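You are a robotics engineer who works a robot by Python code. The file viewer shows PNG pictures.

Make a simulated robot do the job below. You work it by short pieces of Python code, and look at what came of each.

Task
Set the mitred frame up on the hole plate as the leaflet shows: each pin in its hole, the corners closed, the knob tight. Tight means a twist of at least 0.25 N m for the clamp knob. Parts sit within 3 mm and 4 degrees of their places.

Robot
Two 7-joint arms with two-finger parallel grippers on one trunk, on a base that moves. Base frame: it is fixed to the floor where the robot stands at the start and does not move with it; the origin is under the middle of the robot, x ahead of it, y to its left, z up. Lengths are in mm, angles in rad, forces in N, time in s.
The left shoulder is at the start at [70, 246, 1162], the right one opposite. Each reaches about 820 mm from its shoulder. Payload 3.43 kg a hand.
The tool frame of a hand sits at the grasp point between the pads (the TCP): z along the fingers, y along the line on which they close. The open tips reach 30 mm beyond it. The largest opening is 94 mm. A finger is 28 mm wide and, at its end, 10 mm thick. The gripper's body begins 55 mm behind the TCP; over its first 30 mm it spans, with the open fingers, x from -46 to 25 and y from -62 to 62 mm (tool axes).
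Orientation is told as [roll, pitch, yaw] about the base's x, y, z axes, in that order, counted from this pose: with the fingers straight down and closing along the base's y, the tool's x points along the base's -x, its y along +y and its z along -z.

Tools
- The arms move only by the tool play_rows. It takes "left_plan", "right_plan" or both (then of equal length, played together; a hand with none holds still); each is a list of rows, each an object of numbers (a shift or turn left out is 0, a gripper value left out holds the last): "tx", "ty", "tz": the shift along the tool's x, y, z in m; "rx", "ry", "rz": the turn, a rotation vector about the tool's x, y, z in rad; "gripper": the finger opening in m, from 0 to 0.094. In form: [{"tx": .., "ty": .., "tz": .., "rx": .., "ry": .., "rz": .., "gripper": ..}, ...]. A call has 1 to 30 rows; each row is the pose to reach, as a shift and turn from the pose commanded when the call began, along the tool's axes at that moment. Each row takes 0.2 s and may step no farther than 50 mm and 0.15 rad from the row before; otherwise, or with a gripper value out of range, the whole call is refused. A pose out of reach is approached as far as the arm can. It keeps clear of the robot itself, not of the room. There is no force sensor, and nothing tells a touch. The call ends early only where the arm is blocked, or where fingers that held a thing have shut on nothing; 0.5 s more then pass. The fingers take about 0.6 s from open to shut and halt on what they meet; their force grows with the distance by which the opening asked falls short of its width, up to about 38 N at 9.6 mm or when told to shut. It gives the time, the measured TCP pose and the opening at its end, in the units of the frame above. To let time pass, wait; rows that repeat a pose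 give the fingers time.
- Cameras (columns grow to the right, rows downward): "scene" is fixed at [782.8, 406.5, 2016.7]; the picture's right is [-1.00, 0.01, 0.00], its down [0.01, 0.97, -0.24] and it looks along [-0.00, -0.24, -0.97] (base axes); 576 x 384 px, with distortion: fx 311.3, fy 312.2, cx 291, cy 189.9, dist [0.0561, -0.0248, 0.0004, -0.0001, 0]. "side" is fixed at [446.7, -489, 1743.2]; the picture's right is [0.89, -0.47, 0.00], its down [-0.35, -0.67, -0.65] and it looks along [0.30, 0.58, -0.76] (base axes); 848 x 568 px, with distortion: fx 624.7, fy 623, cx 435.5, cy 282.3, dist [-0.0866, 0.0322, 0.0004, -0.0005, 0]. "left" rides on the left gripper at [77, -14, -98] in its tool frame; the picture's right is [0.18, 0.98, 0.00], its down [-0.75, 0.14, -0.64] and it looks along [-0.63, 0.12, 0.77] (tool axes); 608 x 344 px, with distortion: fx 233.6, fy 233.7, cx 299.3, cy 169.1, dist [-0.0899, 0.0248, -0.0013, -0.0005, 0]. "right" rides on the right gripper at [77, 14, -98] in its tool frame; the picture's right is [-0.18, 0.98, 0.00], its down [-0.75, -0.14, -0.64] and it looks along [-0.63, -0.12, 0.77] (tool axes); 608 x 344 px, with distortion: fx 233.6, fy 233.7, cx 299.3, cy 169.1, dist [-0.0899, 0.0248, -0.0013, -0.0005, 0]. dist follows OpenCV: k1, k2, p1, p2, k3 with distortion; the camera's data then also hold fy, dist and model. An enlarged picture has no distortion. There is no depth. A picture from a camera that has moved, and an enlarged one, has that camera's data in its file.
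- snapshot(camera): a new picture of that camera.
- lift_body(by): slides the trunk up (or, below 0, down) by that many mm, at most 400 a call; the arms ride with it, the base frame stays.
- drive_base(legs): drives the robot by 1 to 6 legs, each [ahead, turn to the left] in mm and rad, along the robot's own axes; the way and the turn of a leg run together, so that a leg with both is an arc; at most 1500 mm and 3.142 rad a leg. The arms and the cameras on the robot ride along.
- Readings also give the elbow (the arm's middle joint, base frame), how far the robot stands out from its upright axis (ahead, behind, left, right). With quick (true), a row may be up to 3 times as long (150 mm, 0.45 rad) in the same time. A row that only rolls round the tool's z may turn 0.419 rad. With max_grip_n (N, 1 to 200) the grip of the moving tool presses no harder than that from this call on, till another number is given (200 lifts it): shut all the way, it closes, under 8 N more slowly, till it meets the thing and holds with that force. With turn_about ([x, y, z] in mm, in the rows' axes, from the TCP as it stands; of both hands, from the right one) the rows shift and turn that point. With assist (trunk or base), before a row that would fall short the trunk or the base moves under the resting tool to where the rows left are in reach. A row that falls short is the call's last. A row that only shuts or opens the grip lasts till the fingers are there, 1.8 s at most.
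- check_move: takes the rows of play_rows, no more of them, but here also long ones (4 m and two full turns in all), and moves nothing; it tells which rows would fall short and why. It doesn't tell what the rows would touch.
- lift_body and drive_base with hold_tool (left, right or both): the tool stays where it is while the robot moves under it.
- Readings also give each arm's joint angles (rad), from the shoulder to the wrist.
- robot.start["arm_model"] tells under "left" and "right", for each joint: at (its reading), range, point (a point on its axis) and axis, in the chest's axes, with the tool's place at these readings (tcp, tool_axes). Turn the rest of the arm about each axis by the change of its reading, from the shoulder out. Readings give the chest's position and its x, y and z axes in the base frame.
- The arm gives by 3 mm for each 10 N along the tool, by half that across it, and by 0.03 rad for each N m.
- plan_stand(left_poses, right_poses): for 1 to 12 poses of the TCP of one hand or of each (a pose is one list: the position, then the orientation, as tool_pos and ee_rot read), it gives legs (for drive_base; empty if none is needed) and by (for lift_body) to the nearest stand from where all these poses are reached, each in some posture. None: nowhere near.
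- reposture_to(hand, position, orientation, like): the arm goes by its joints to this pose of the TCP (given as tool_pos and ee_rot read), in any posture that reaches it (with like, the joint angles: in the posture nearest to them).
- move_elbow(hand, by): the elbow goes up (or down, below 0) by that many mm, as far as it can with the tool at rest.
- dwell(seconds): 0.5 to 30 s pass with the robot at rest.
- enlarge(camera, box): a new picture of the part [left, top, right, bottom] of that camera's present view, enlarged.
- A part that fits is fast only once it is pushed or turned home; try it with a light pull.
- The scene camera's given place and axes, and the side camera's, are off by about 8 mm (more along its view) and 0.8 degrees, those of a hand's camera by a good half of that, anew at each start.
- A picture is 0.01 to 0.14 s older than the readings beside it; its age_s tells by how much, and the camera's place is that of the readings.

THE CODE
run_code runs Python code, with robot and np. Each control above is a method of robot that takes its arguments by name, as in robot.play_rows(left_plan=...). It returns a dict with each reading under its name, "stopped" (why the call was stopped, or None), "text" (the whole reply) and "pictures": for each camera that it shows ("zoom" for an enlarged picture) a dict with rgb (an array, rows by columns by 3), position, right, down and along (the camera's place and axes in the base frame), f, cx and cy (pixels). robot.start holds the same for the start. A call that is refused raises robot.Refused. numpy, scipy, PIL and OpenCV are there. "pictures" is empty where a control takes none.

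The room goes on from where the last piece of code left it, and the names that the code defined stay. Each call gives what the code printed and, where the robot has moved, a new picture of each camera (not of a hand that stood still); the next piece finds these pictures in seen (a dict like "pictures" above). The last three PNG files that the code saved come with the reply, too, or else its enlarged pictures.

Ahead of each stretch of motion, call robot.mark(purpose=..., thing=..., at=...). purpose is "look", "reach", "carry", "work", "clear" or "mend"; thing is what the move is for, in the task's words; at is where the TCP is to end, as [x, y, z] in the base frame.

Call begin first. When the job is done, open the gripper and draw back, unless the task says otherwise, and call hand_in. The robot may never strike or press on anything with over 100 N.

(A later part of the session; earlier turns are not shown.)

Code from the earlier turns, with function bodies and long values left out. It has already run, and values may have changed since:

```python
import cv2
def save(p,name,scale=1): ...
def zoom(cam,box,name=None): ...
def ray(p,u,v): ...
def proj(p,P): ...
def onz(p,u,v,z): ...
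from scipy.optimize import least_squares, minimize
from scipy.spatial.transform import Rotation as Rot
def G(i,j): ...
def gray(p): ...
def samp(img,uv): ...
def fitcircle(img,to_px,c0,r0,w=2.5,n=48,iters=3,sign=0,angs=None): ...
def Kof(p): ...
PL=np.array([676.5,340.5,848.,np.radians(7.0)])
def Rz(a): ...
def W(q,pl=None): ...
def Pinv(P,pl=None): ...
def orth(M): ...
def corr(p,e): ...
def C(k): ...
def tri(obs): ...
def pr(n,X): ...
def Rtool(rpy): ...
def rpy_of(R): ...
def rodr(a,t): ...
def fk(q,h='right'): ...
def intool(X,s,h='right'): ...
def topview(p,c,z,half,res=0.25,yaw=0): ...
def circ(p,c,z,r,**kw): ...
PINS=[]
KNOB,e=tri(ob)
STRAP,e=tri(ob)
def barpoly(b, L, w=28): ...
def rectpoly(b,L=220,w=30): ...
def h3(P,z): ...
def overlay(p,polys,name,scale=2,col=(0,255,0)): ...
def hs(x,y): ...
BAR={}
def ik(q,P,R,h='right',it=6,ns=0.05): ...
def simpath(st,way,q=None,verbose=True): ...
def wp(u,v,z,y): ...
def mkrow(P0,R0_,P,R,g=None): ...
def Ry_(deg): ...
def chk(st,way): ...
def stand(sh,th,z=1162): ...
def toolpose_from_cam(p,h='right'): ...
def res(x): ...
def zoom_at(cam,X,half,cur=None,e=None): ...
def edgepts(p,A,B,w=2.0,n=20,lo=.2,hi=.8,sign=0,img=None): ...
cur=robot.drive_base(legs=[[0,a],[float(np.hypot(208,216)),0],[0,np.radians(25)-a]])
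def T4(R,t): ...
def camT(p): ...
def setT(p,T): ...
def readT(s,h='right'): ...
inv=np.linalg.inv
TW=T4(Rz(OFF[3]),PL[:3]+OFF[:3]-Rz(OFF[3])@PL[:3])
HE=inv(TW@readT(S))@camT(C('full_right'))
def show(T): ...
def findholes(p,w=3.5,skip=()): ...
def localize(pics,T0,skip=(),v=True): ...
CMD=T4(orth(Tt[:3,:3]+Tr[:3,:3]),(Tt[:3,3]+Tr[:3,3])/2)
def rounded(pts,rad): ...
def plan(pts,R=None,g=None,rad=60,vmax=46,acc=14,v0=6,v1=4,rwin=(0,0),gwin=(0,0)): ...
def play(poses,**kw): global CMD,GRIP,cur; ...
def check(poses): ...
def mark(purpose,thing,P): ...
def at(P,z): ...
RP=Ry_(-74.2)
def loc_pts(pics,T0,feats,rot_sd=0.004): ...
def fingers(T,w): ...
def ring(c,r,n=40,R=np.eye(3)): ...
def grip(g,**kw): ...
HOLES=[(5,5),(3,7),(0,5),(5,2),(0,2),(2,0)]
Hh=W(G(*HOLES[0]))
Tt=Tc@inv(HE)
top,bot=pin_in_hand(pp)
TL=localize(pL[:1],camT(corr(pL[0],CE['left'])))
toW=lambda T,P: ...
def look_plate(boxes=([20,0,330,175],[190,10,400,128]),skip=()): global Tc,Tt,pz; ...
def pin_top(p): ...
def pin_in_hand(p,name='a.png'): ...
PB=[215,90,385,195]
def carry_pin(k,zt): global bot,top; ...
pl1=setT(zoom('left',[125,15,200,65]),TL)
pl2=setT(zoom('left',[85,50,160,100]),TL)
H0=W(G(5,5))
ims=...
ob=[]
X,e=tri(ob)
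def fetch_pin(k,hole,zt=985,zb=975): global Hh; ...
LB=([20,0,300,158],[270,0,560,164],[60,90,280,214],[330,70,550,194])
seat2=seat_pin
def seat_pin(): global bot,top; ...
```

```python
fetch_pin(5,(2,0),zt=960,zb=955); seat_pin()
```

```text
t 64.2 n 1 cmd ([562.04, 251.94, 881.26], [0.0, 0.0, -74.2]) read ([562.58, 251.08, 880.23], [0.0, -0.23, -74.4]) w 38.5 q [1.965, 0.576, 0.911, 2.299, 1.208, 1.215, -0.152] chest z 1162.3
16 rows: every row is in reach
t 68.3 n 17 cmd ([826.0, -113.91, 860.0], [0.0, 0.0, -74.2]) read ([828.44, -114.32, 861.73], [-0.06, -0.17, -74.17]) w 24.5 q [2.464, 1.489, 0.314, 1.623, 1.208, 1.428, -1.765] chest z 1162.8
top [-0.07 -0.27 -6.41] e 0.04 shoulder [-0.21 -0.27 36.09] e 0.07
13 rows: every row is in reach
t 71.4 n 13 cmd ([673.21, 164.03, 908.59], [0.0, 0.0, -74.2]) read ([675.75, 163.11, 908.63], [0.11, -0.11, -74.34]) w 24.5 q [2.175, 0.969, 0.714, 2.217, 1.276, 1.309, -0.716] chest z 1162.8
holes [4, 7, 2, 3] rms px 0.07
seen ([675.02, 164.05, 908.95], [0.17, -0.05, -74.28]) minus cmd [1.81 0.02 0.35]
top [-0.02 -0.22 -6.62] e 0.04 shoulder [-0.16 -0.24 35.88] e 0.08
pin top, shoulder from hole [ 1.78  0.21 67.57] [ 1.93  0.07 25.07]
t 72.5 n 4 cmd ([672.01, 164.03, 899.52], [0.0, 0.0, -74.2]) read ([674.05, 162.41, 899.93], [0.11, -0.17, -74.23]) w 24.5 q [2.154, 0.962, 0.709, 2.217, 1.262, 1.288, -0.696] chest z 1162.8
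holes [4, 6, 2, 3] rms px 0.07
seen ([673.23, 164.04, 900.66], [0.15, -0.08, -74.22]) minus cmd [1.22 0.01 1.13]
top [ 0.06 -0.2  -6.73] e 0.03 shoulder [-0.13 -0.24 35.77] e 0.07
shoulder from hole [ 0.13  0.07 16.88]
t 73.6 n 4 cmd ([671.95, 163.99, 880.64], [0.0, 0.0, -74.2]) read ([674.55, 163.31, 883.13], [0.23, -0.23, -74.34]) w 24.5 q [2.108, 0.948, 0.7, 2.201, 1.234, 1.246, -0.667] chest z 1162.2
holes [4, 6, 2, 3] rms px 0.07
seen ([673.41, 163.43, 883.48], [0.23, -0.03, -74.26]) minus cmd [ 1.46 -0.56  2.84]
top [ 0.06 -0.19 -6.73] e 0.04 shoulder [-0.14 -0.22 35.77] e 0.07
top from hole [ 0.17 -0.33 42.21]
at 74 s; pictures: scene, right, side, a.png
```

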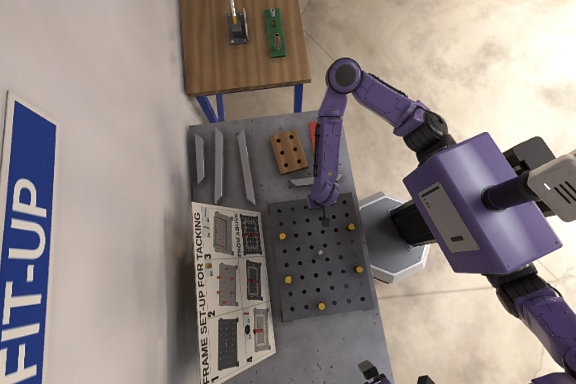

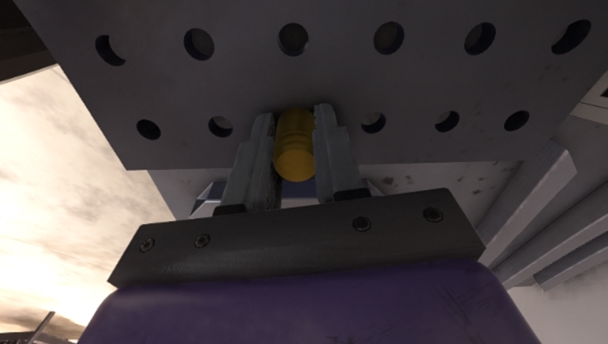

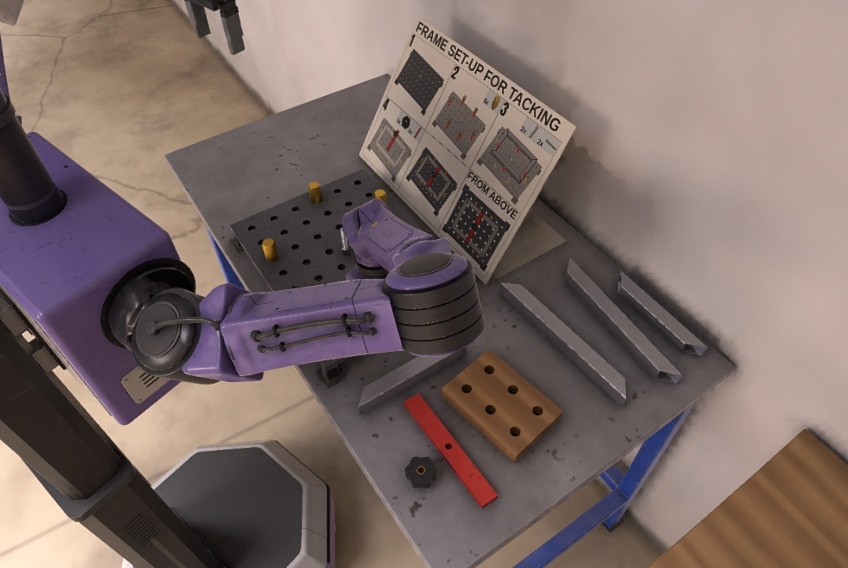

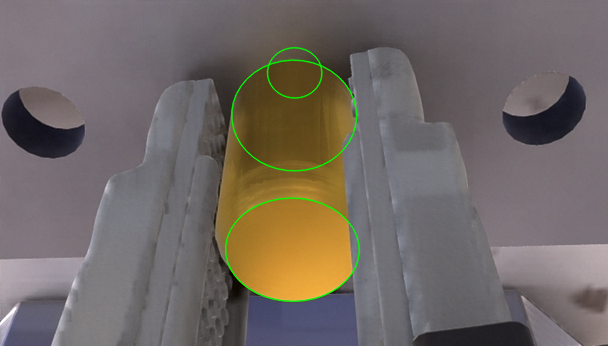

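```python
CMD[:3,3]+=[0.5,-0.4,0.6]
P0=CMD[:3,3].copy(); b=BAR['L1']; Rg=Ry_(np.degrees(b[2])+90)
mark('clear','pin',at(P0,940)); grip(48)
ps=plan([at(P0,955),at(b,935),at(b,833)],Rg,rad=[(45,110),(110,55)],acc=11,v1=1,rwin=(40,50))
assert check(ps)
mark('reach','long bar of the frame',at(b,833)); play(ps+[(ps[-1][0],Rg,0)])
pb=zoom('right',[120,10,480,215])
def box3(P,z0,z1): return [h3(P,z0),h3(P,z1)]
overlay(setT(pb,HE),[np.array([[70,y,5],[-40,y,5],[-40,-y,5],[70,-y,5]]) for y in (15,)],'a.png',2)
ims=[]
for cam,h in [('side',130),('scene',75)]:
    p=zoom_at(cam,at(b,828),h); ims.append(cv2.resize(overlay(p,[h3(barpoly(b[:3],322,30),828)],None,2),(1152,768)))
save(np.vstack(ims),'b.png')
```

```text
t 74.1 n 1 cmd ([672.45, 163.59, 881.24], [0.0, 0.0, -74.2]) read ([673.75, 163.41, 880.73], [0.23, -0.23, -74.34]) w 48.4 q [2.103, 0.946, 0.698, 2.199, 1.232, 1.241, -0.663] chest z 1162.0
14 rows: every row is in reach
t 78.1 n 15 cmd ([956.6, -5.12, 833.0], [0.0, 0.0, -80.51]) read ([957.9, -6.41, 834.23], [0.0, -0.17, -80.47]) w 29.9 q [1.672, 0.801, 0.789, 0.883, 1.758, 1.292, -1.772] chest z 1162.1
at 78 s; pictures: scene, right, side, a.png, b.png
```

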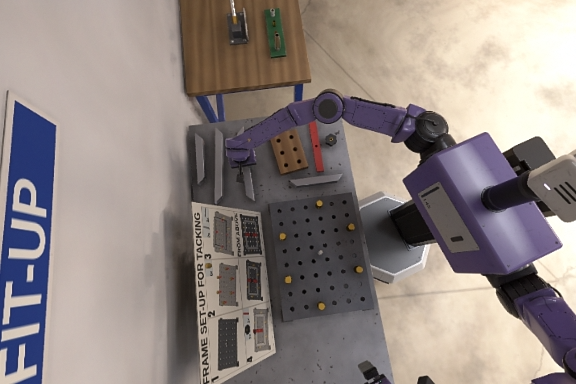

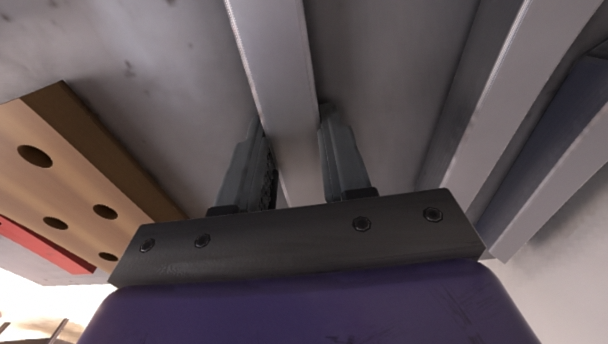

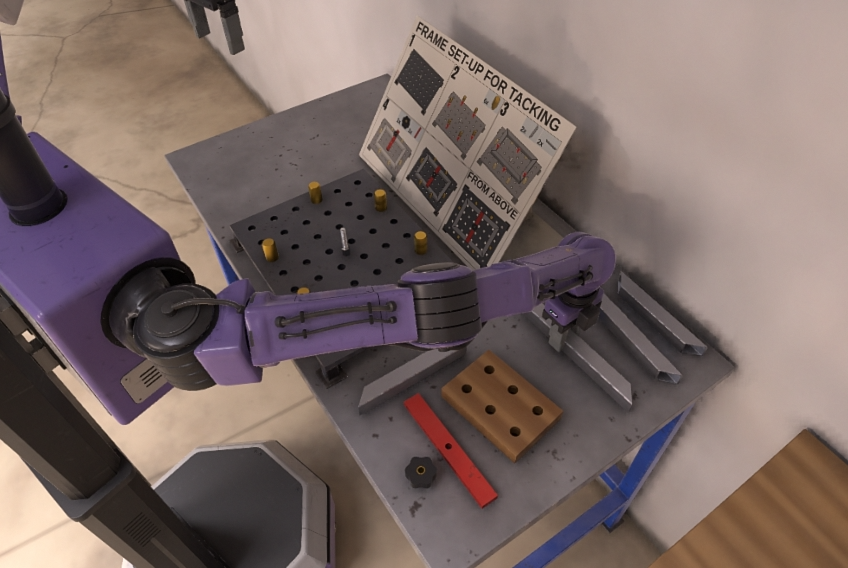

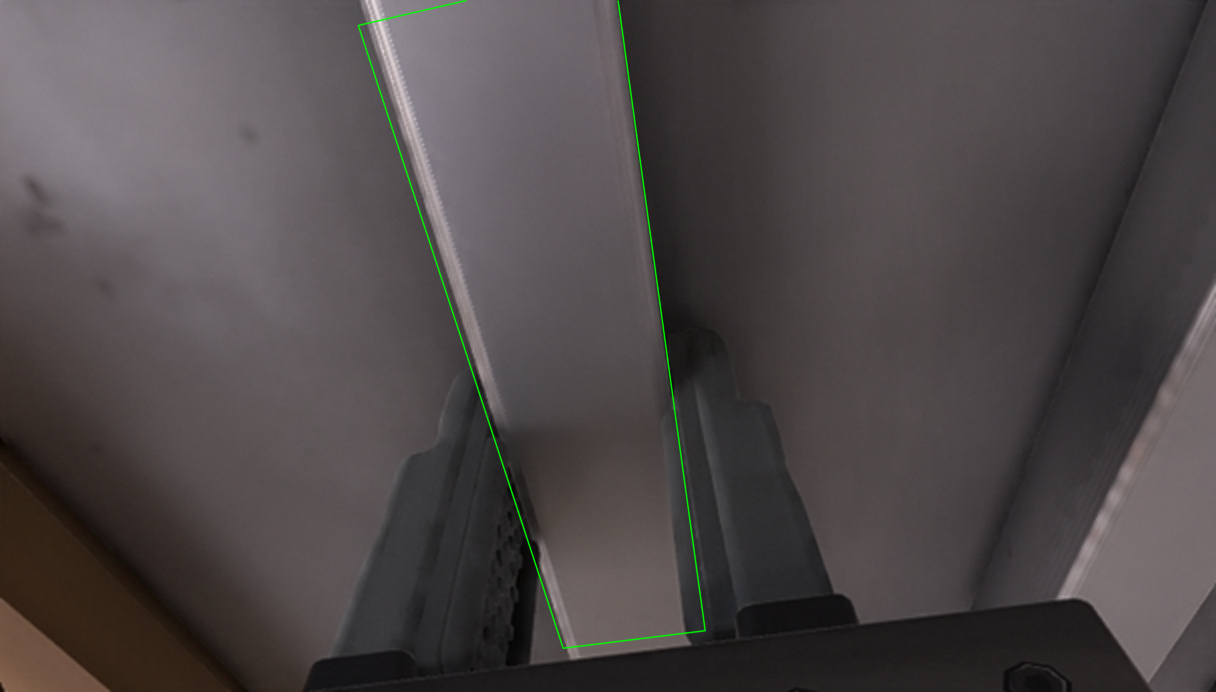

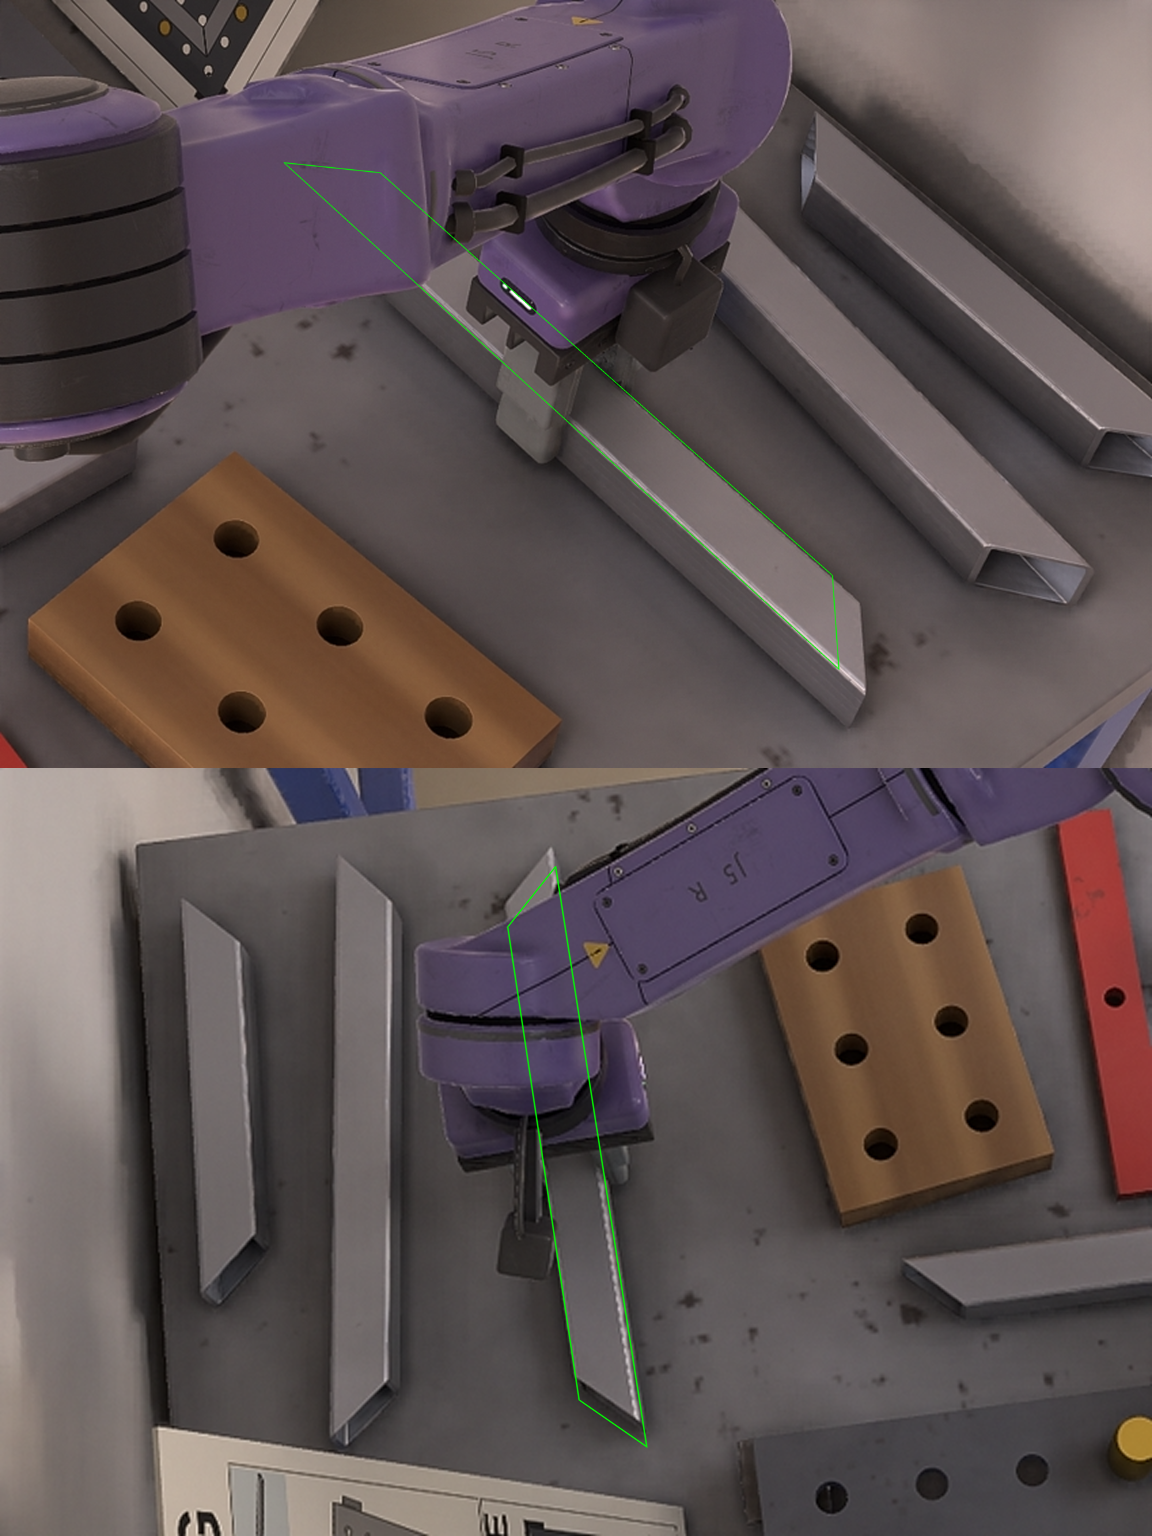

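```python
def fitbar(b0,L,z,views,yaw=None,w=2.0,v=True,edges=((1,2),(3,0))):
    """views: list of (picture, edge index)"""
    b=np.array(b0[:3],float)
    for it in range(2):
        P=h3(barpoly(b,L,30),z); E=[]
        for p,e in views:
            i,j=edges[e]; uv,off=edgepts(p,P[i],P[j],w=w if it==0 else 1.0,lo=.2,hi=.8,sign=-1)
            E.append((e,np.array([onz(p,*q,z)[:2] for q in uv])))
        def res(x):
            Q=barpoly(np.r_[x,b[2]],L,30); out=[]
            for e,X in E:
                i,j=edges[e]; d=Q[j]-Q[i]; d/=np.linalg.norm(d); out.append((X-Q[i])@[d[1],-d[0]])
            return np.concatenate(out+[(x-b0[:2])*0.02])
        f=least_squares(res,b[:2],loss='cauchy',f_scale=.2); b[:2]=f.x
    if v: print('  edge residuals',np.median(f.fun[:-2].reshape(len(E),-1),1).round(2),f.fun[:-2].reshape(len(E),-1).std(1).round(2))
    return b
def endviews(b,L,z,which):
    P=h3(barpoly(b[:3],L,30),z); mid=[(P[1]+P[2])/2,(P[3]+P[0])/2]
    return [(zoom_at(cam,mid[e],{'side':70,'scene':48}[cam]),e) for cam,e in which]
def endtiles(b,L,z,views,name='a.png',half=30):
    P=h3(barpoly(b[:3],L,30),z); mid=[(P[1]+P[2])/2,(P[3]+P[0])/2]; row=[]
    for p,e in views:
        t=np.clip(topview(p,mid[e],z,half,0.15,b[2])*1.4,0,255).astype(np.uint8); Q=(P-mid[e])@Rz(b[2]); q=np.c_[(half-Q[:,1])/.15,(half-Q[:,0])/.15]
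        cv2.polylines(t,[np.round(q*16).astype(np.int32)],True,(0,255,0),1,cv2.LINE_AA,4); row.append(t)
    save(np.hstack(row),name)
b1=b[:3].copy(); b1[:2]+=[2.6,-12]
vs=endviews(b1,322,828,[('side',0),('scene',0),('scene',1)])
b1=fitbar(b1,322,828,vs); print(b1[:2]-b[:2]); endtiles(b1,322,828,vs)
pz=[zoom('right',[0,130,200,260])]
Tg=loc_pts(pz,CMD@HE,[(at(P,825.6),9.0) for P in PINS],0.002)@inv(HE); print(show(Tg))
print('bar in tool',toW(inv(Tg),at(b1,828)),toW(inv(TW@readT(cur)),at(b1,828)))
p=zoom('scene',[180,110,400,340]); save(p,'b.png',2)
for h in HOLES:
    ob=[]
    for cam,hf in [('side',60),('scene',45)]:
        p=zoom_at(cam,W(G(*h)),hf); cc,rr,e,q=circ(p,W(G(*h)),890,10.5); print(h,cam,(cc-W(G(*h))[:2]).round(2),round(rr,2),round(e,2),end=' | ')
    print()
```

```text
edge residuals [ 0.87 -0.09  0.  ] [0.03 0.14 0.11]
[  2.42460728 -12.00881901]
feats [np.float64(8.92), np.float64(8.88), np.float64(9.02), np.float64(8.94)] [ 0.2 -0.1 -0.1  0.4 -0.1 -0.2 -0.   0.1  0.7  0.7 -0.3 -0.4  0.2 -0.2]
([957.64, -5.75, 834.06], [-0.01, -0.05, -80.48])
bar in tool [-11.44339437  -0.52233687   6.07083962] [-10.73848685  -0.66596428   6.26320547]
(5, 5) side [0.14 0.12] 10.52 0.07 | (5, 5) scene [-0.07  0.58] 10.53 0.09 | 
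(3, 7) side [-0.14 -0.05] 10.5 0.05 | (3, 7) scene [-0.31  0.47] 10.53 0.1 | 
(0, 5) side [ 0.59 -0.46] 10.52 0.09 | (0, 5) scene [ 0.12 -0.16] 10.55 1.04 | 
(5, 2) side [ 0.48 -0.06] 10.52 0.06 | (5, 2) scene [0.24 0.44] 10.51 0.12 | 
(0, 2) side [ 0.08 -0.19] 10.47 0.85 | (0, 2) scene [-0.35  0.06] 10.56 1.02 | 
(2, 0) side [-0.37 -1.56] 10.11 1.06 | (2, 0) scene [0.18 0.01] 10.52 0.14 |
at 78 s; pictures: a.png, b.png
```

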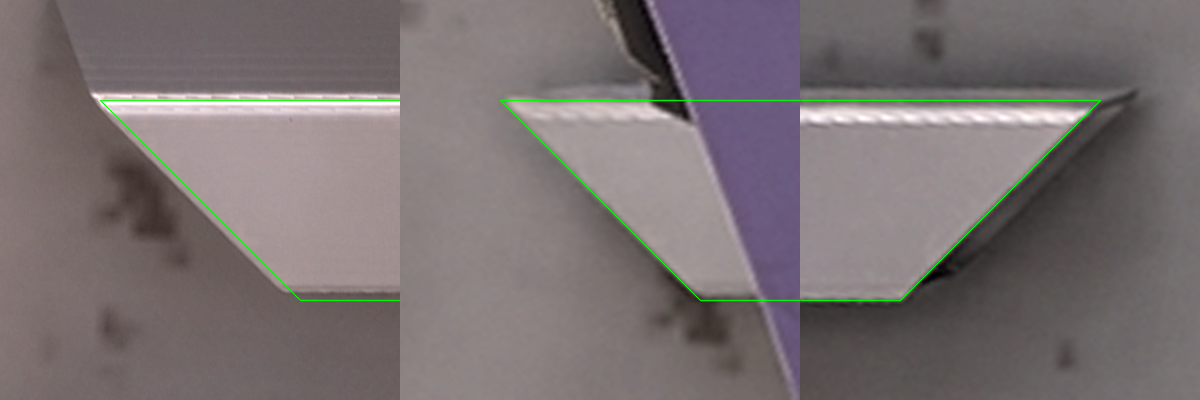

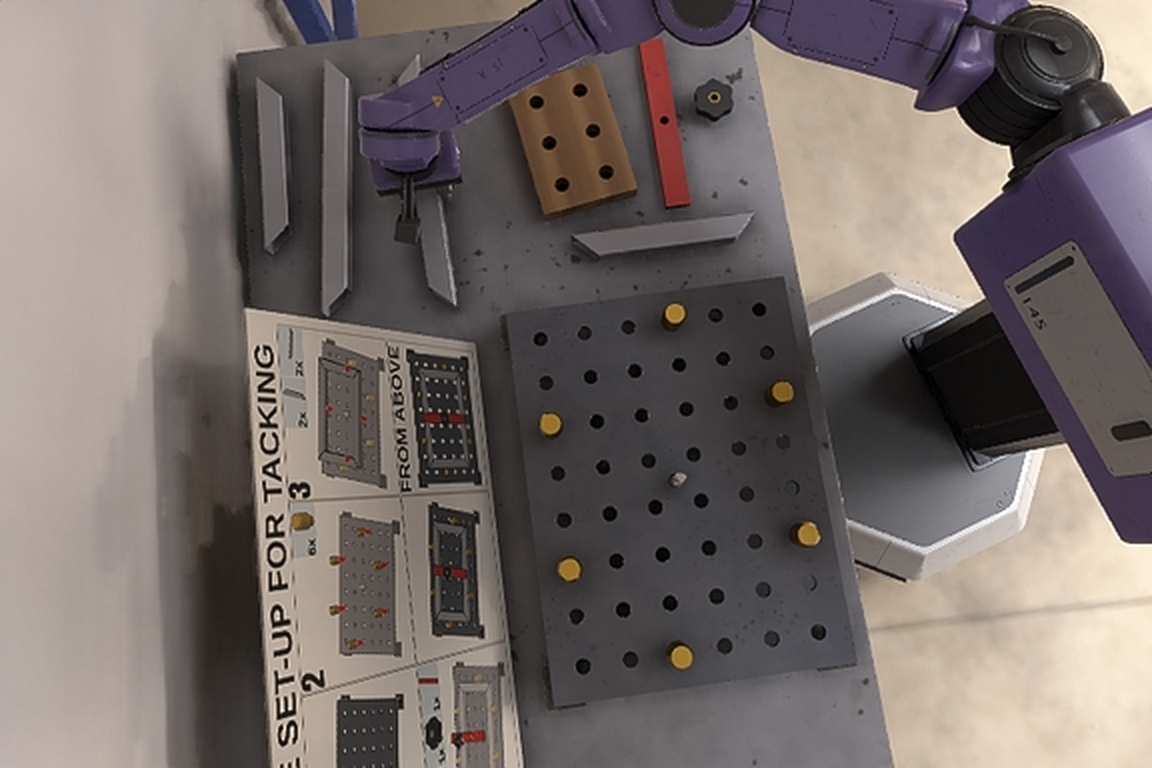

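```python
inh=np.array([-11.7,-0.3,6.1]); Rp=Ry_(-83); P0=CMD[:3,3].copy()
Pt=W([-94.8,0,30+7])-Rp@inh
ps=plan([at(P0,975),at(Pt,975),Pt],Rp,rad=[(90,90),(90,40)],acc=8,vmax=40,v0=3,v1=1,rwin=(60,70))
assert check(ps)
mark('carry','long bar of the frame',Pt-[0,0,7]); play(ps)
look_plate(); X=toW(Tt,inh); print('bar by hand',Pinv(X).round(2))
b1=np.r_[X[:2],rpy_of(Tt[:3,:3])[2]-np.pi/2]
vs=endviews(b1,322,X[2],[('side',0),('side',1),('scene',0),('scene',1)]); endtiles(b1,322,X[2],vs)
pb=zoom('right',[120,10,480,215]); overlay(setT(pb,HE),[np.array([[70,14.7,6.1],[-40,14.7,6.1],[-40,-15.3,6.1],[70,-15.3,6.1]])],'b.png',2);
```

```text
22 rows: every row is in reach
t 83.3 n 22 cmd ([581.28, 340.6, 891.1], [0.0, 0.0, -83.0]) read ([582.8, 336.55, 889.33], [0.23, -0.06, -82.76]) w 29.9 q [1.937, 0.318, 1.0, 2.0, 1.395, 1.211, -0.086] chest z 1162.0
holes [0, 4, 0, 3] rms px 1.84
seen ([581.59, 338.16, 890.03], [0.34, 0.19, -82.71]) minus cmd [ 0.31 -2.44 -1.07]
bar by hand [-94.69  -2.44  35.89]
at 83 s; pictures: scene, right, side, a.png, b.png
```

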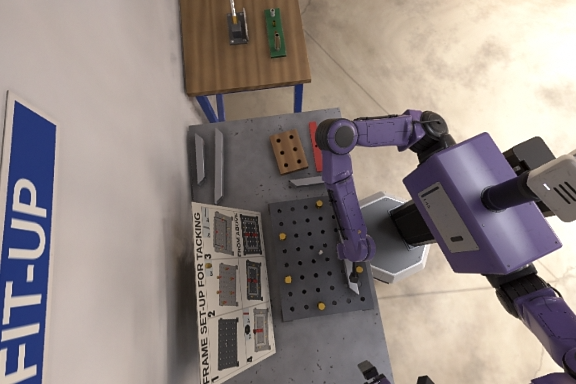

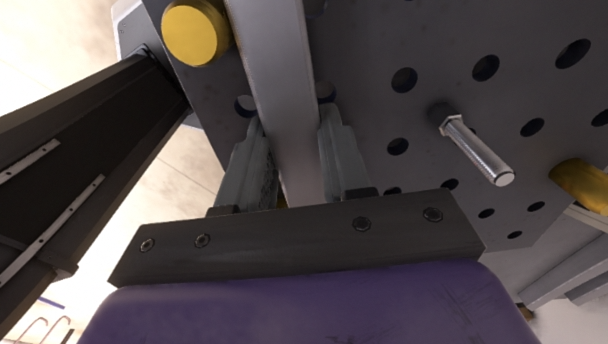

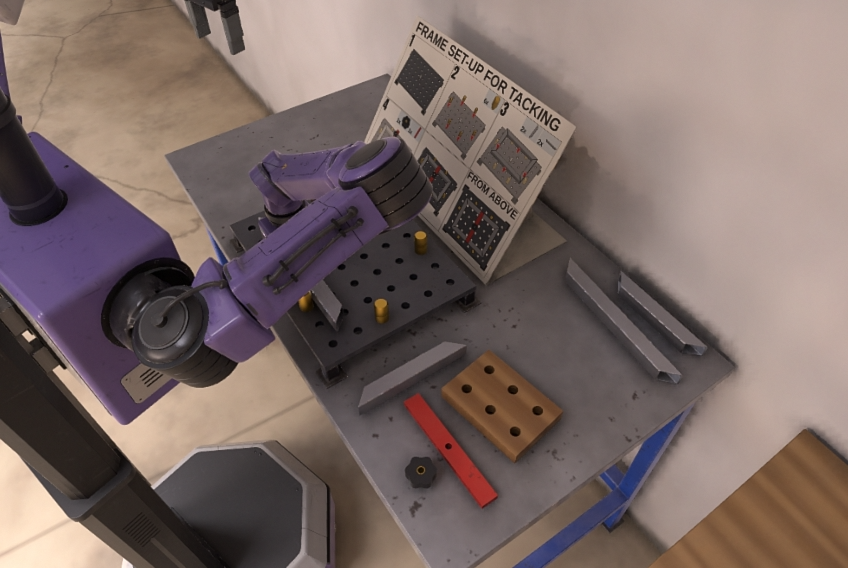

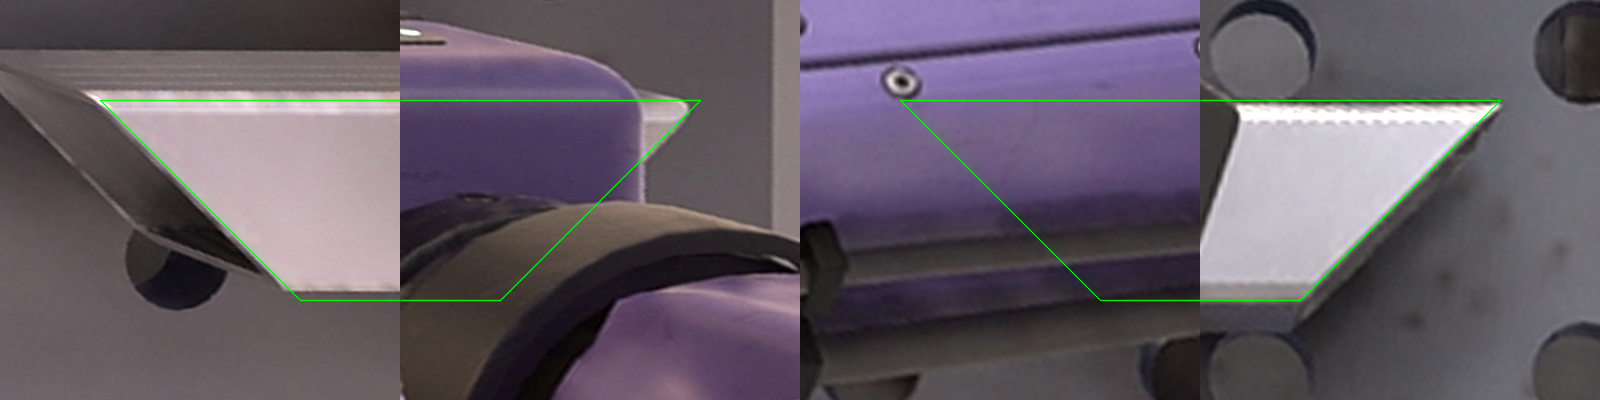

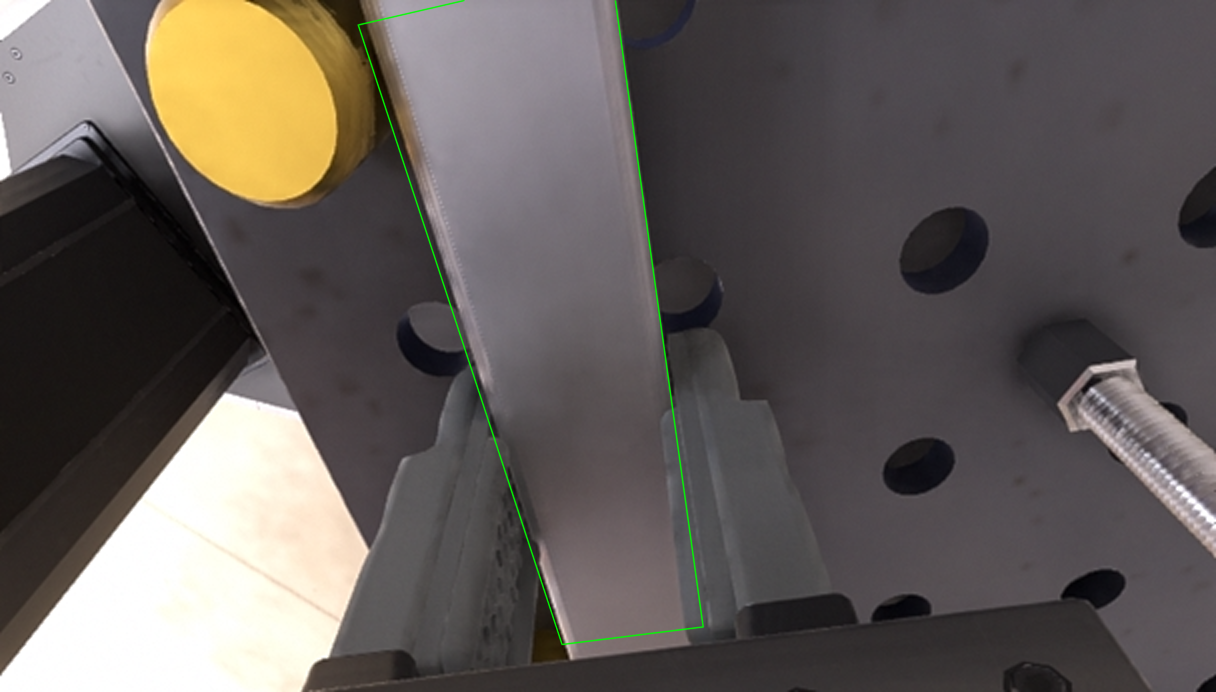

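```python
def localize(pics,T0,skip=(),v=True):
    T=T0.copy()
    for w in (4.5,2):
        obs=[findholes(setT(p,T),w,tuple(skip)+tuple(HOLES)) for p in pics]
        def res(e):
            Te=T0@T4(Rot.from_rotvec(e[3:]).as_matrix(),e[:3])
            return np.concatenate([(proj(setT(p,Te),W([G(a[0],a[1]) for a in ob]))-ob[:,2:4]).ravel()/0.15 for p,ob in zip(pics,obs) if len(ob)]+[e[:3]/2,e[3:]/0.004])
        f=least_squares(res,np.zeros(6),x_scale=[1,1,1,.003,.003,.003],loss='soft_l1',f_scale=2)
        f=least_squares(res,f.x,x_scale=[1,1,1,.003,.003,.003],loss='cauchy',f_scale=1.5)
        T=T0@T4(Rot.from_rotvec(f.x[3:]).as_matrix(),f.x[:3])
    if v: print('holes',[len(o) for o in obs],'px med %.2f max %.2f'%(np.median(np.abs(f.fun[:-6]))*.15,np.abs(f.fun[:-6]).max()*.15))
    return T
LB=([20,0,300,158],[328,0,608,158],[40,110,280,246],[330,110,570,246]); look_plate.__defaults__=(LB,())
look_plate(); print(Pinv(toW(Tt,inh)).round(2))
def nudge(du,dv,dz,dyaw=0,fs=(0.4,0.8,1)):
    P=CMD[:3,3].copy(); d=Rz(PL[3])@[du,dv,0]; R=CMD[:3,:3].copy()
    play([(P+d*min(1,f*1.4)+[0,0,dz*f],Rz(np.radians(dyaw)*min(1,f*1.4))@R,None) for f in fs])
nudge(-0.9,2.0,-4.8,-0.2)
look_plate(); X=toW(Tt,inh); print('bar by hand',Pinv(X).round(2))
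b1=np.r_[X[:2],rpy_of(Tt[:3,:3])[2]-np.pi/2]
vs=endviews(b1,322,X[2],[('side',0),('scene',1)]); endtiles(b1,322,X[2],vs)
```

```text
holes [0, 5, 0, 6] px med 0.03 max 6.31
seen ([581.52, 338.41, 890.26], [0.28, 0.11, -82.78]) minus cmd [ 0.24 -2.18 -0.84]
[-94.75  -2.18  36.14]
t 84.4 n 3 cmd ([580.14, 342.47, 886.3], [0.0, 0.0, -83.2]) read ([581.21, 340.35, 886.13], [0.23, 0.0, -83.34]) w 29.9 q [1.925, 0.307, 1.0, 1.988, 1.389, 1.206, -0.07] chest z 1162.1
holes [0, 4, 0, 5] px med 0.03 max 0.14
seen ([580.8, 341.4, 886.48], [0.27, 0.21, -83.29]) minus cmd [ 0.66 -1.08  0.18]
bar by hand [-95.2    0.88  32.33]
at 84 s; pictures: scene, right, side, a.png
```

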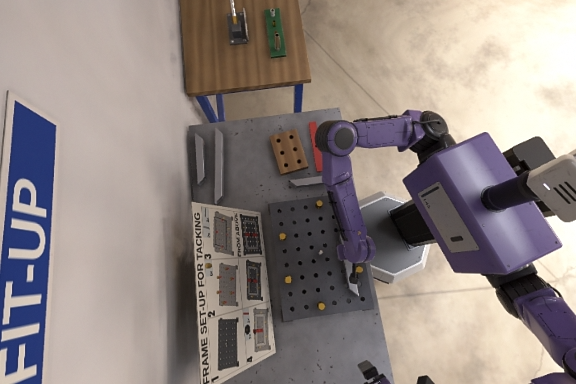

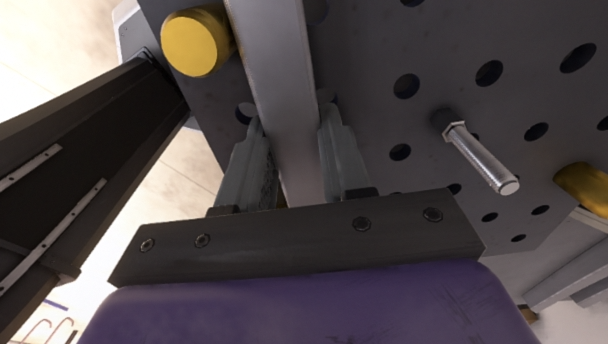

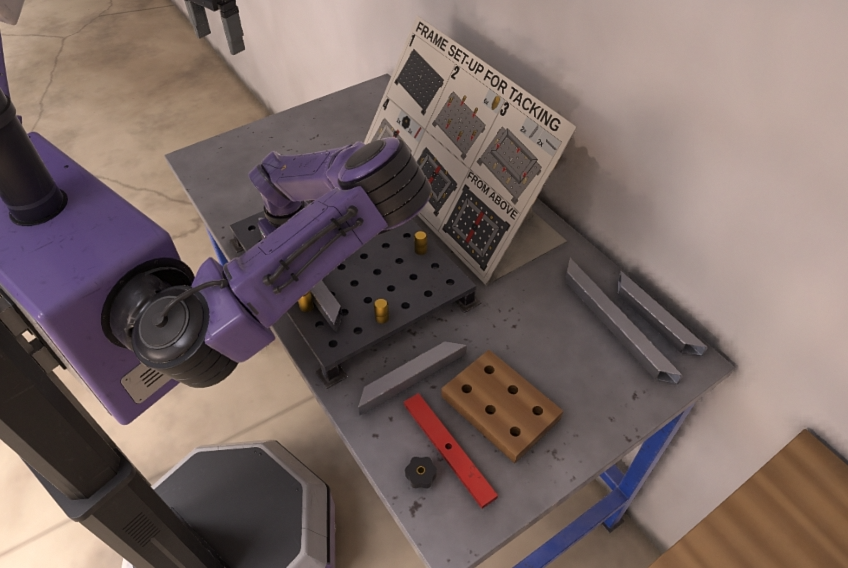

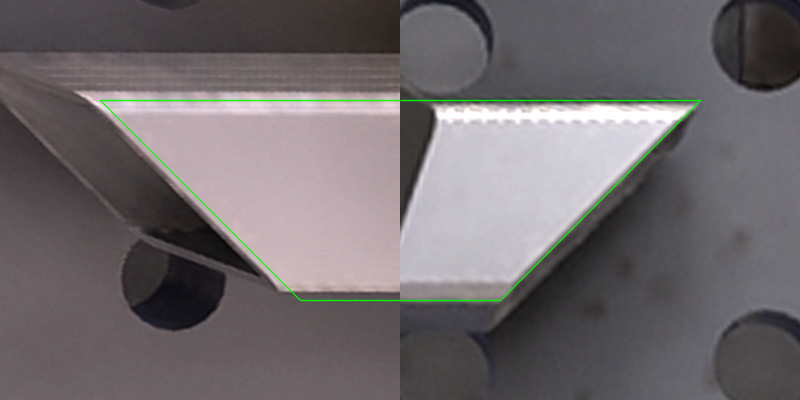

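```python
nudge(-0.7,-0.25,-3.0,0.12,fs=(0.6,1))
look_plate(); X=toW(Tt,inh); print('bar by hand',Pinv(X).round(2))
b1=np.r_[X[:2],rpy_of(Tt[:3,:3])[2]-np.pi/2]
vs=endviews(b1,322,878,[('side',0),('scene',1)]); endtiles(b1,322,878,vs)
```

```text
t 85.0 n 2 cmd ([579.48, 342.14, 883.3], [0.0, 0.0, -83.08]) read ([579.51, 341.25, 884.53], [0.17, -0.23, -83.22]) w 29.9 q [1.923, 0.3, 0.998, 1.988, 1.388, 1.206, -0.065] chest z 1162.1
holes [0, 4, 0, 5] px med 0.03 max 0.15
seen ([579.04, 341.27, 884.82], [0.29, -0.11, -83.21]) minus cmd [-0.43 -0.87  1.52]
bar by hand [-96.95   0.93  30.74]
at 85 s; pictures: scene, side, a.png
```

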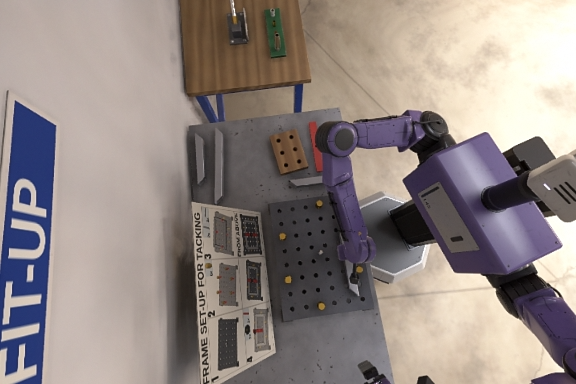

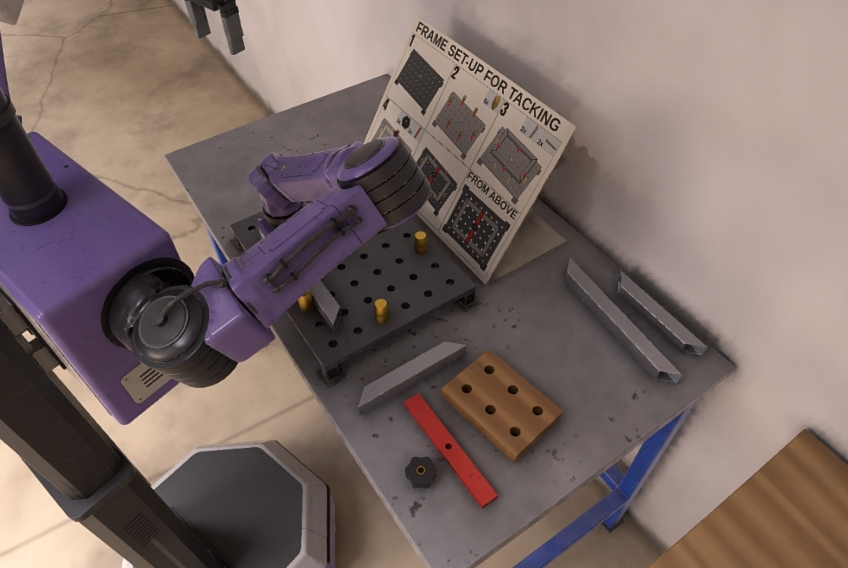

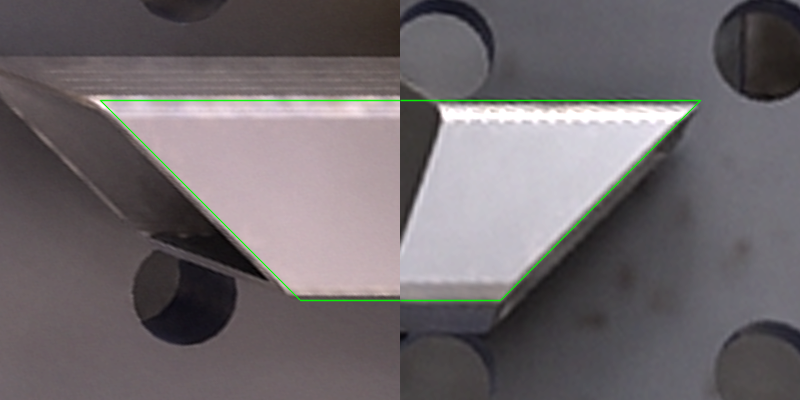

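```python
P0=CMD[:3,3].copy(); b=BAR['S1']; Rg=Ry_(np.degrees(b[2])-90); Pg=at(b,833)+Rg@[9,0,0]
mark('clear','long bar of the frame',at(P0,940)); grip(44)
ps=plan([at(P0,962),at(Pg,962),Pg],Rg,rad=[(40,90),(90,50)],acc=11,v1=1,rwin=(45,55))
assert check(ps)
mark('reach','short bar of the frame',Pg); play(ps)
vs0=endviews(b,222,828,[('side',0),('side',1),('scene',0),('scene',1)]); endtiles(b,222,828,vs0,'a.png')
grip(0)
vs=endviews(b,222,828,[('side',0),('side',1),('scene',0),('scene',1)]); endtiles(b,222,828,vs,'b.png')
bL1=np.r_[W([-96.95,0.6,0])[:2],np.radians(-173.2)]
vL=endviews(bL1,322,878,[('side',0),('side',1),('scene',0),('scene',1)]); endtiles(bL1,322,878,vL,'c.png')
```

```text
t 85.6 n 1 cmd ([579.48, 342.14, 883.3], [0.0, 0.0, -83.08]) read ([580.31, 340.55, 883.33], [0.17, -0.23, -83.22]) w 43.7 q [1.92, 0.298, 0.997, 1.984, 1.388, 1.206, -0.066] chest z 1162.1
17 rows: every row is in reach
t 89.6 n 17 cmd ([683.28, 56.15, 833.0], [0.0, 0.0, -172.87]) read ([684.79, 54.09, 830.43], [0.06, 0.06, -172.83]) w 43.7 q [2.217, 1.342, 0.414, 2.22, 0.997, 1.262, 0.787] chest z 1162.1
t 90.5 n 1 cmd ([683.28, 56.15, 833.0], [0.0, 0.0, -172.87]) read ([683.69, 55.0, 832.13], [0.06, 0.17, -172.83]) w 29.7 q [2.22, 1.344, 0.414, 2.222, 0.997, 1.267, 0.785] chest z 1162.0
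at 91 s; pictures: scene, right, side, a.png, b.png, c.png
```

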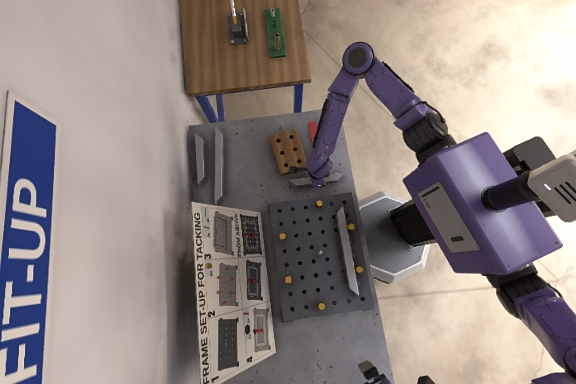

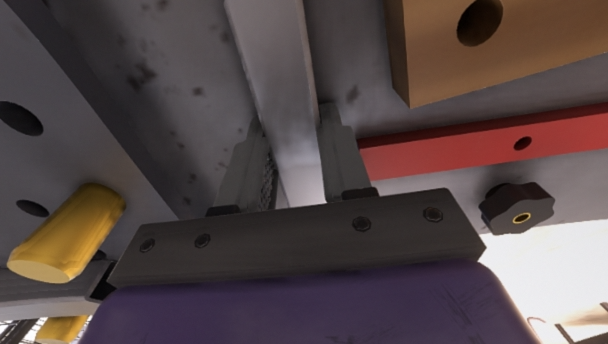

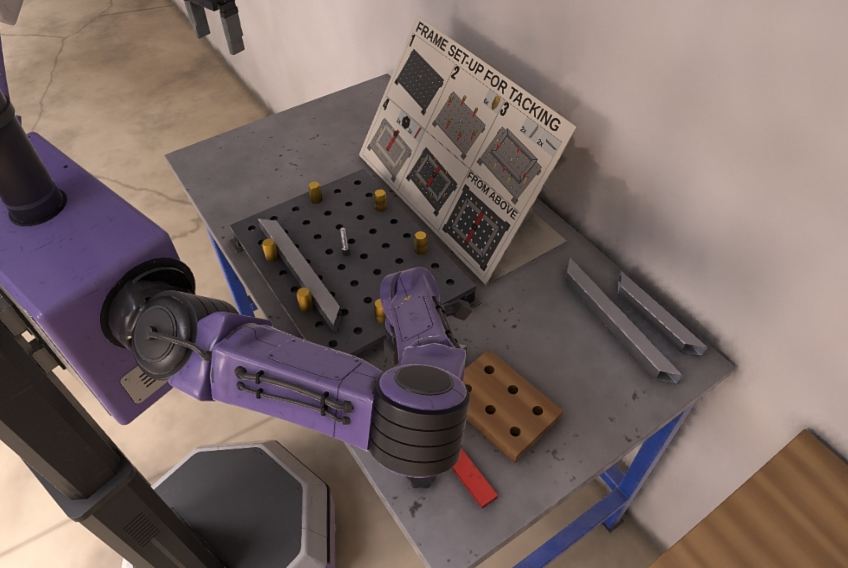

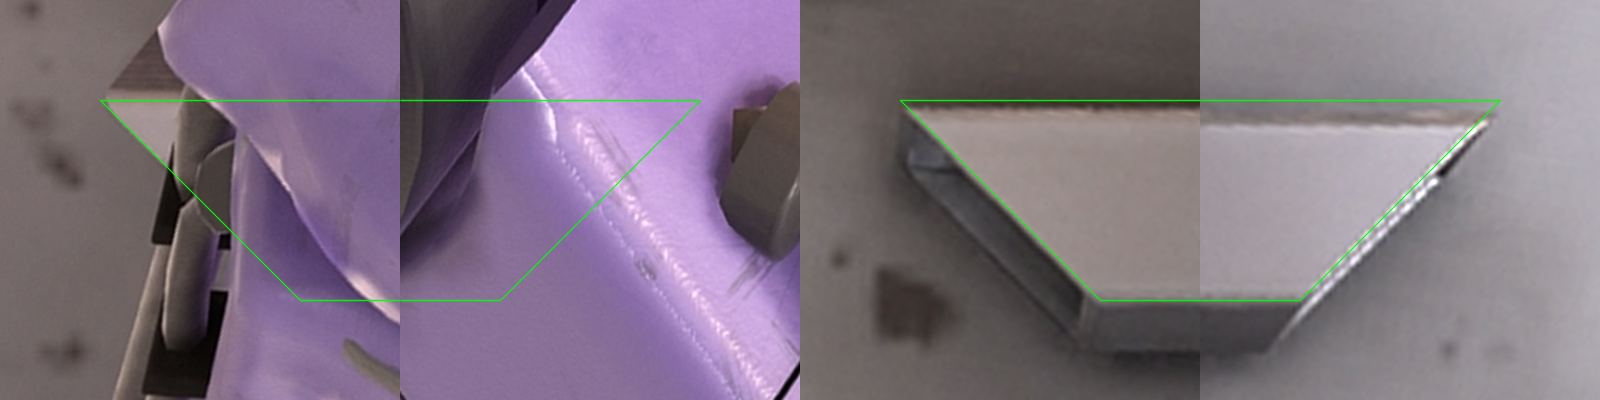

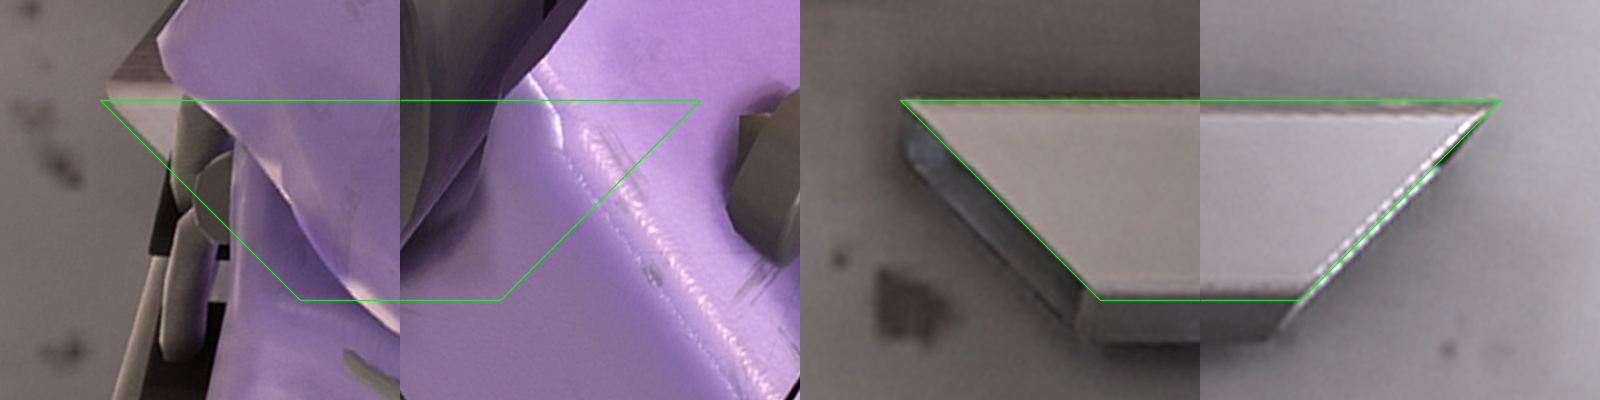

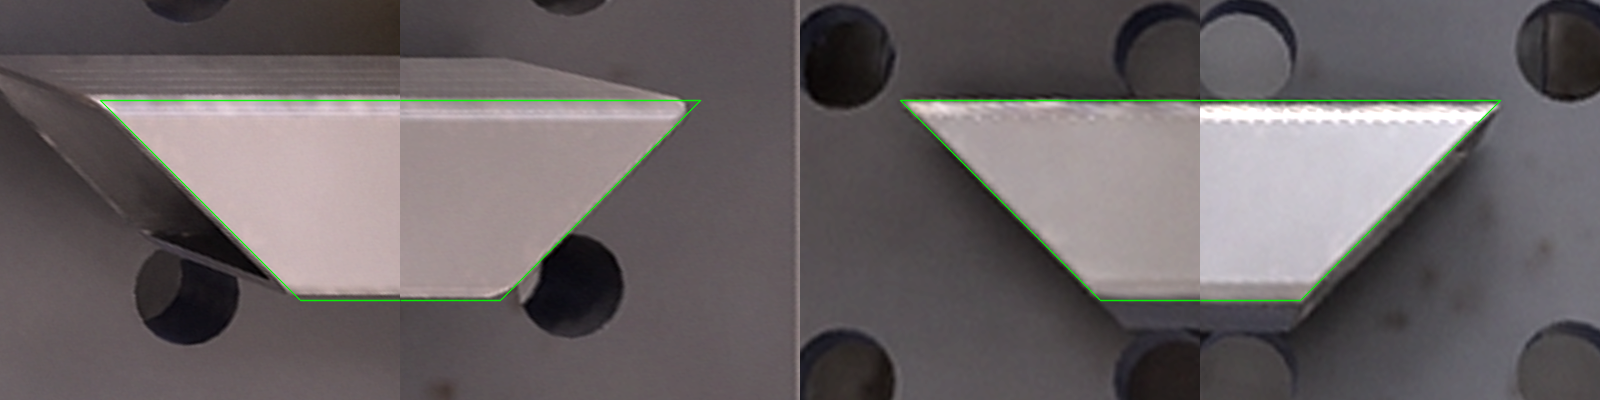

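```python
bL1=fitbar(bL1,322,878,vL); print('L1',Pinv(at(bL1,878)).round(2))
b1=fitbar(b,222,828,[vs[2],vs[3]],w=1.0); print(b1[:2]-b[:2])
pz=[zoom('right',[400,0,608,118]),zoom('right',[420,125,608,240]),zoom('right',[0,90,240,290])]
Tg=loc_pts(pz,CMD@HE,[(at(P,825.6),9.0) for P in PINS]+[(STRAP,5.55),(KNOB,6.4),(W(G(3,0)),8),(W(G(2,1)),8),(W(G(2,0))+[0.2,-.2,42.1],10.5)],0.002)@inv(HE); print(show(Tg))
inh=toW(inv(Tg),at(b,828)); print(inh); inh[1]=-0.3; inh[0]-=0.2
Rp=Ry_(-173); P0=CMD[:3,3].copy(); Pt=W([3,-144.3,30+6])-Rp@inh
ps=plan([at(P0,945),at(Pt,945),Pt],Rp,rad=[(45,35),(14,18)],acc=8,vmax=26,v0=3,v1=1,rwin=(30,50))
print([Pinv(p[0]).round().tolist() for p in ps])
assert abs(inh[0]+9)<3 and check(ps)
mark('carry','short bar of the frame',Pt-[0,0,6]); play(ps)
def look_bar(L,sgn,which=[('side',0),('side',1),('scene',0),('scene',1)]):
    global X,b1,vs
    look_plate(); X=toW(Tt,inh); b1=np.r_[X[:2],rpy_of(Tt[:3,:3])[2]+sgn*np.pi/2]; print('bar by hand',Pinv(X).round(2))
    vs=endviews(b1,L,X[2],which); endtiles(b1,L,X[2],vs)
look_bar(222,1)
```

```text
edge residuals [ 0.11  0.14 -0.14 -0.17] [0.05 0.09 0.11 0.09]
L1 [-96.97   0.47  30.  ]
  edge residuals [-0.   -0.01] [0.12 0.41]
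[-0.78989226  0.19329097]
feats [np.float64(8.98), np.float64(5.72), np.float64(8.06), np.float64(8.05), np.float64(10.6)] [ 0.1 -0.7 -0.4  0.9 -0.5  0.2  0.7 -0.6  0.3  0.4  0.7 -0.1 -0.1  0.6
  0.8  0.3]
([683.5, 54.92, 833.0], [0.1, 0.05, -172.83])
[-9.06284517 -1.26687071  4.99057564]
[[-28.0, -283.0, -8.0], [-28.0, -283.0, 7.0], [-28.0, -283.0, 30.0], [-28.0, -283.0, 56.0], [-26.0, -278.0, 81.0], [-21.0, -258.0, 96.0], [-14.0, -234.0, 97.0], [-6.0, -209.0, 97.0], [1.0, -184.0, 97.0], [8.0, -159.0, 97.0], [12.0, -145.0, 80.0], [12.0, -145.0, 59.0], [12.0, -145.0, 46.0], [12.0, -145.0, 41.0]]
14 rows: every row is in reach
t 93.8 n 14 cmd ([706.29, 198.47, 888.99], [0.0, 0.0, -173.0]) read ([706.4, 197.36, 888.83], [-0.06, 0.17, -172.83]) w 29.8 q [2.044, 0.822, 0.787, 2.037, 1.339, 1.246, 0.998] chest z 1162.1
holes [5, 0, 4, 0] px med 0.04 max 0.14
seen ([706.27, 197.61, 889.95], [0.13, 0.29, -172.88]) minus cmd [-0.02 -0.86  0.96]
bar by hand [   2.9  -145.18   36.91]
at 94 s; pictures: scene, right, side, a.png
```

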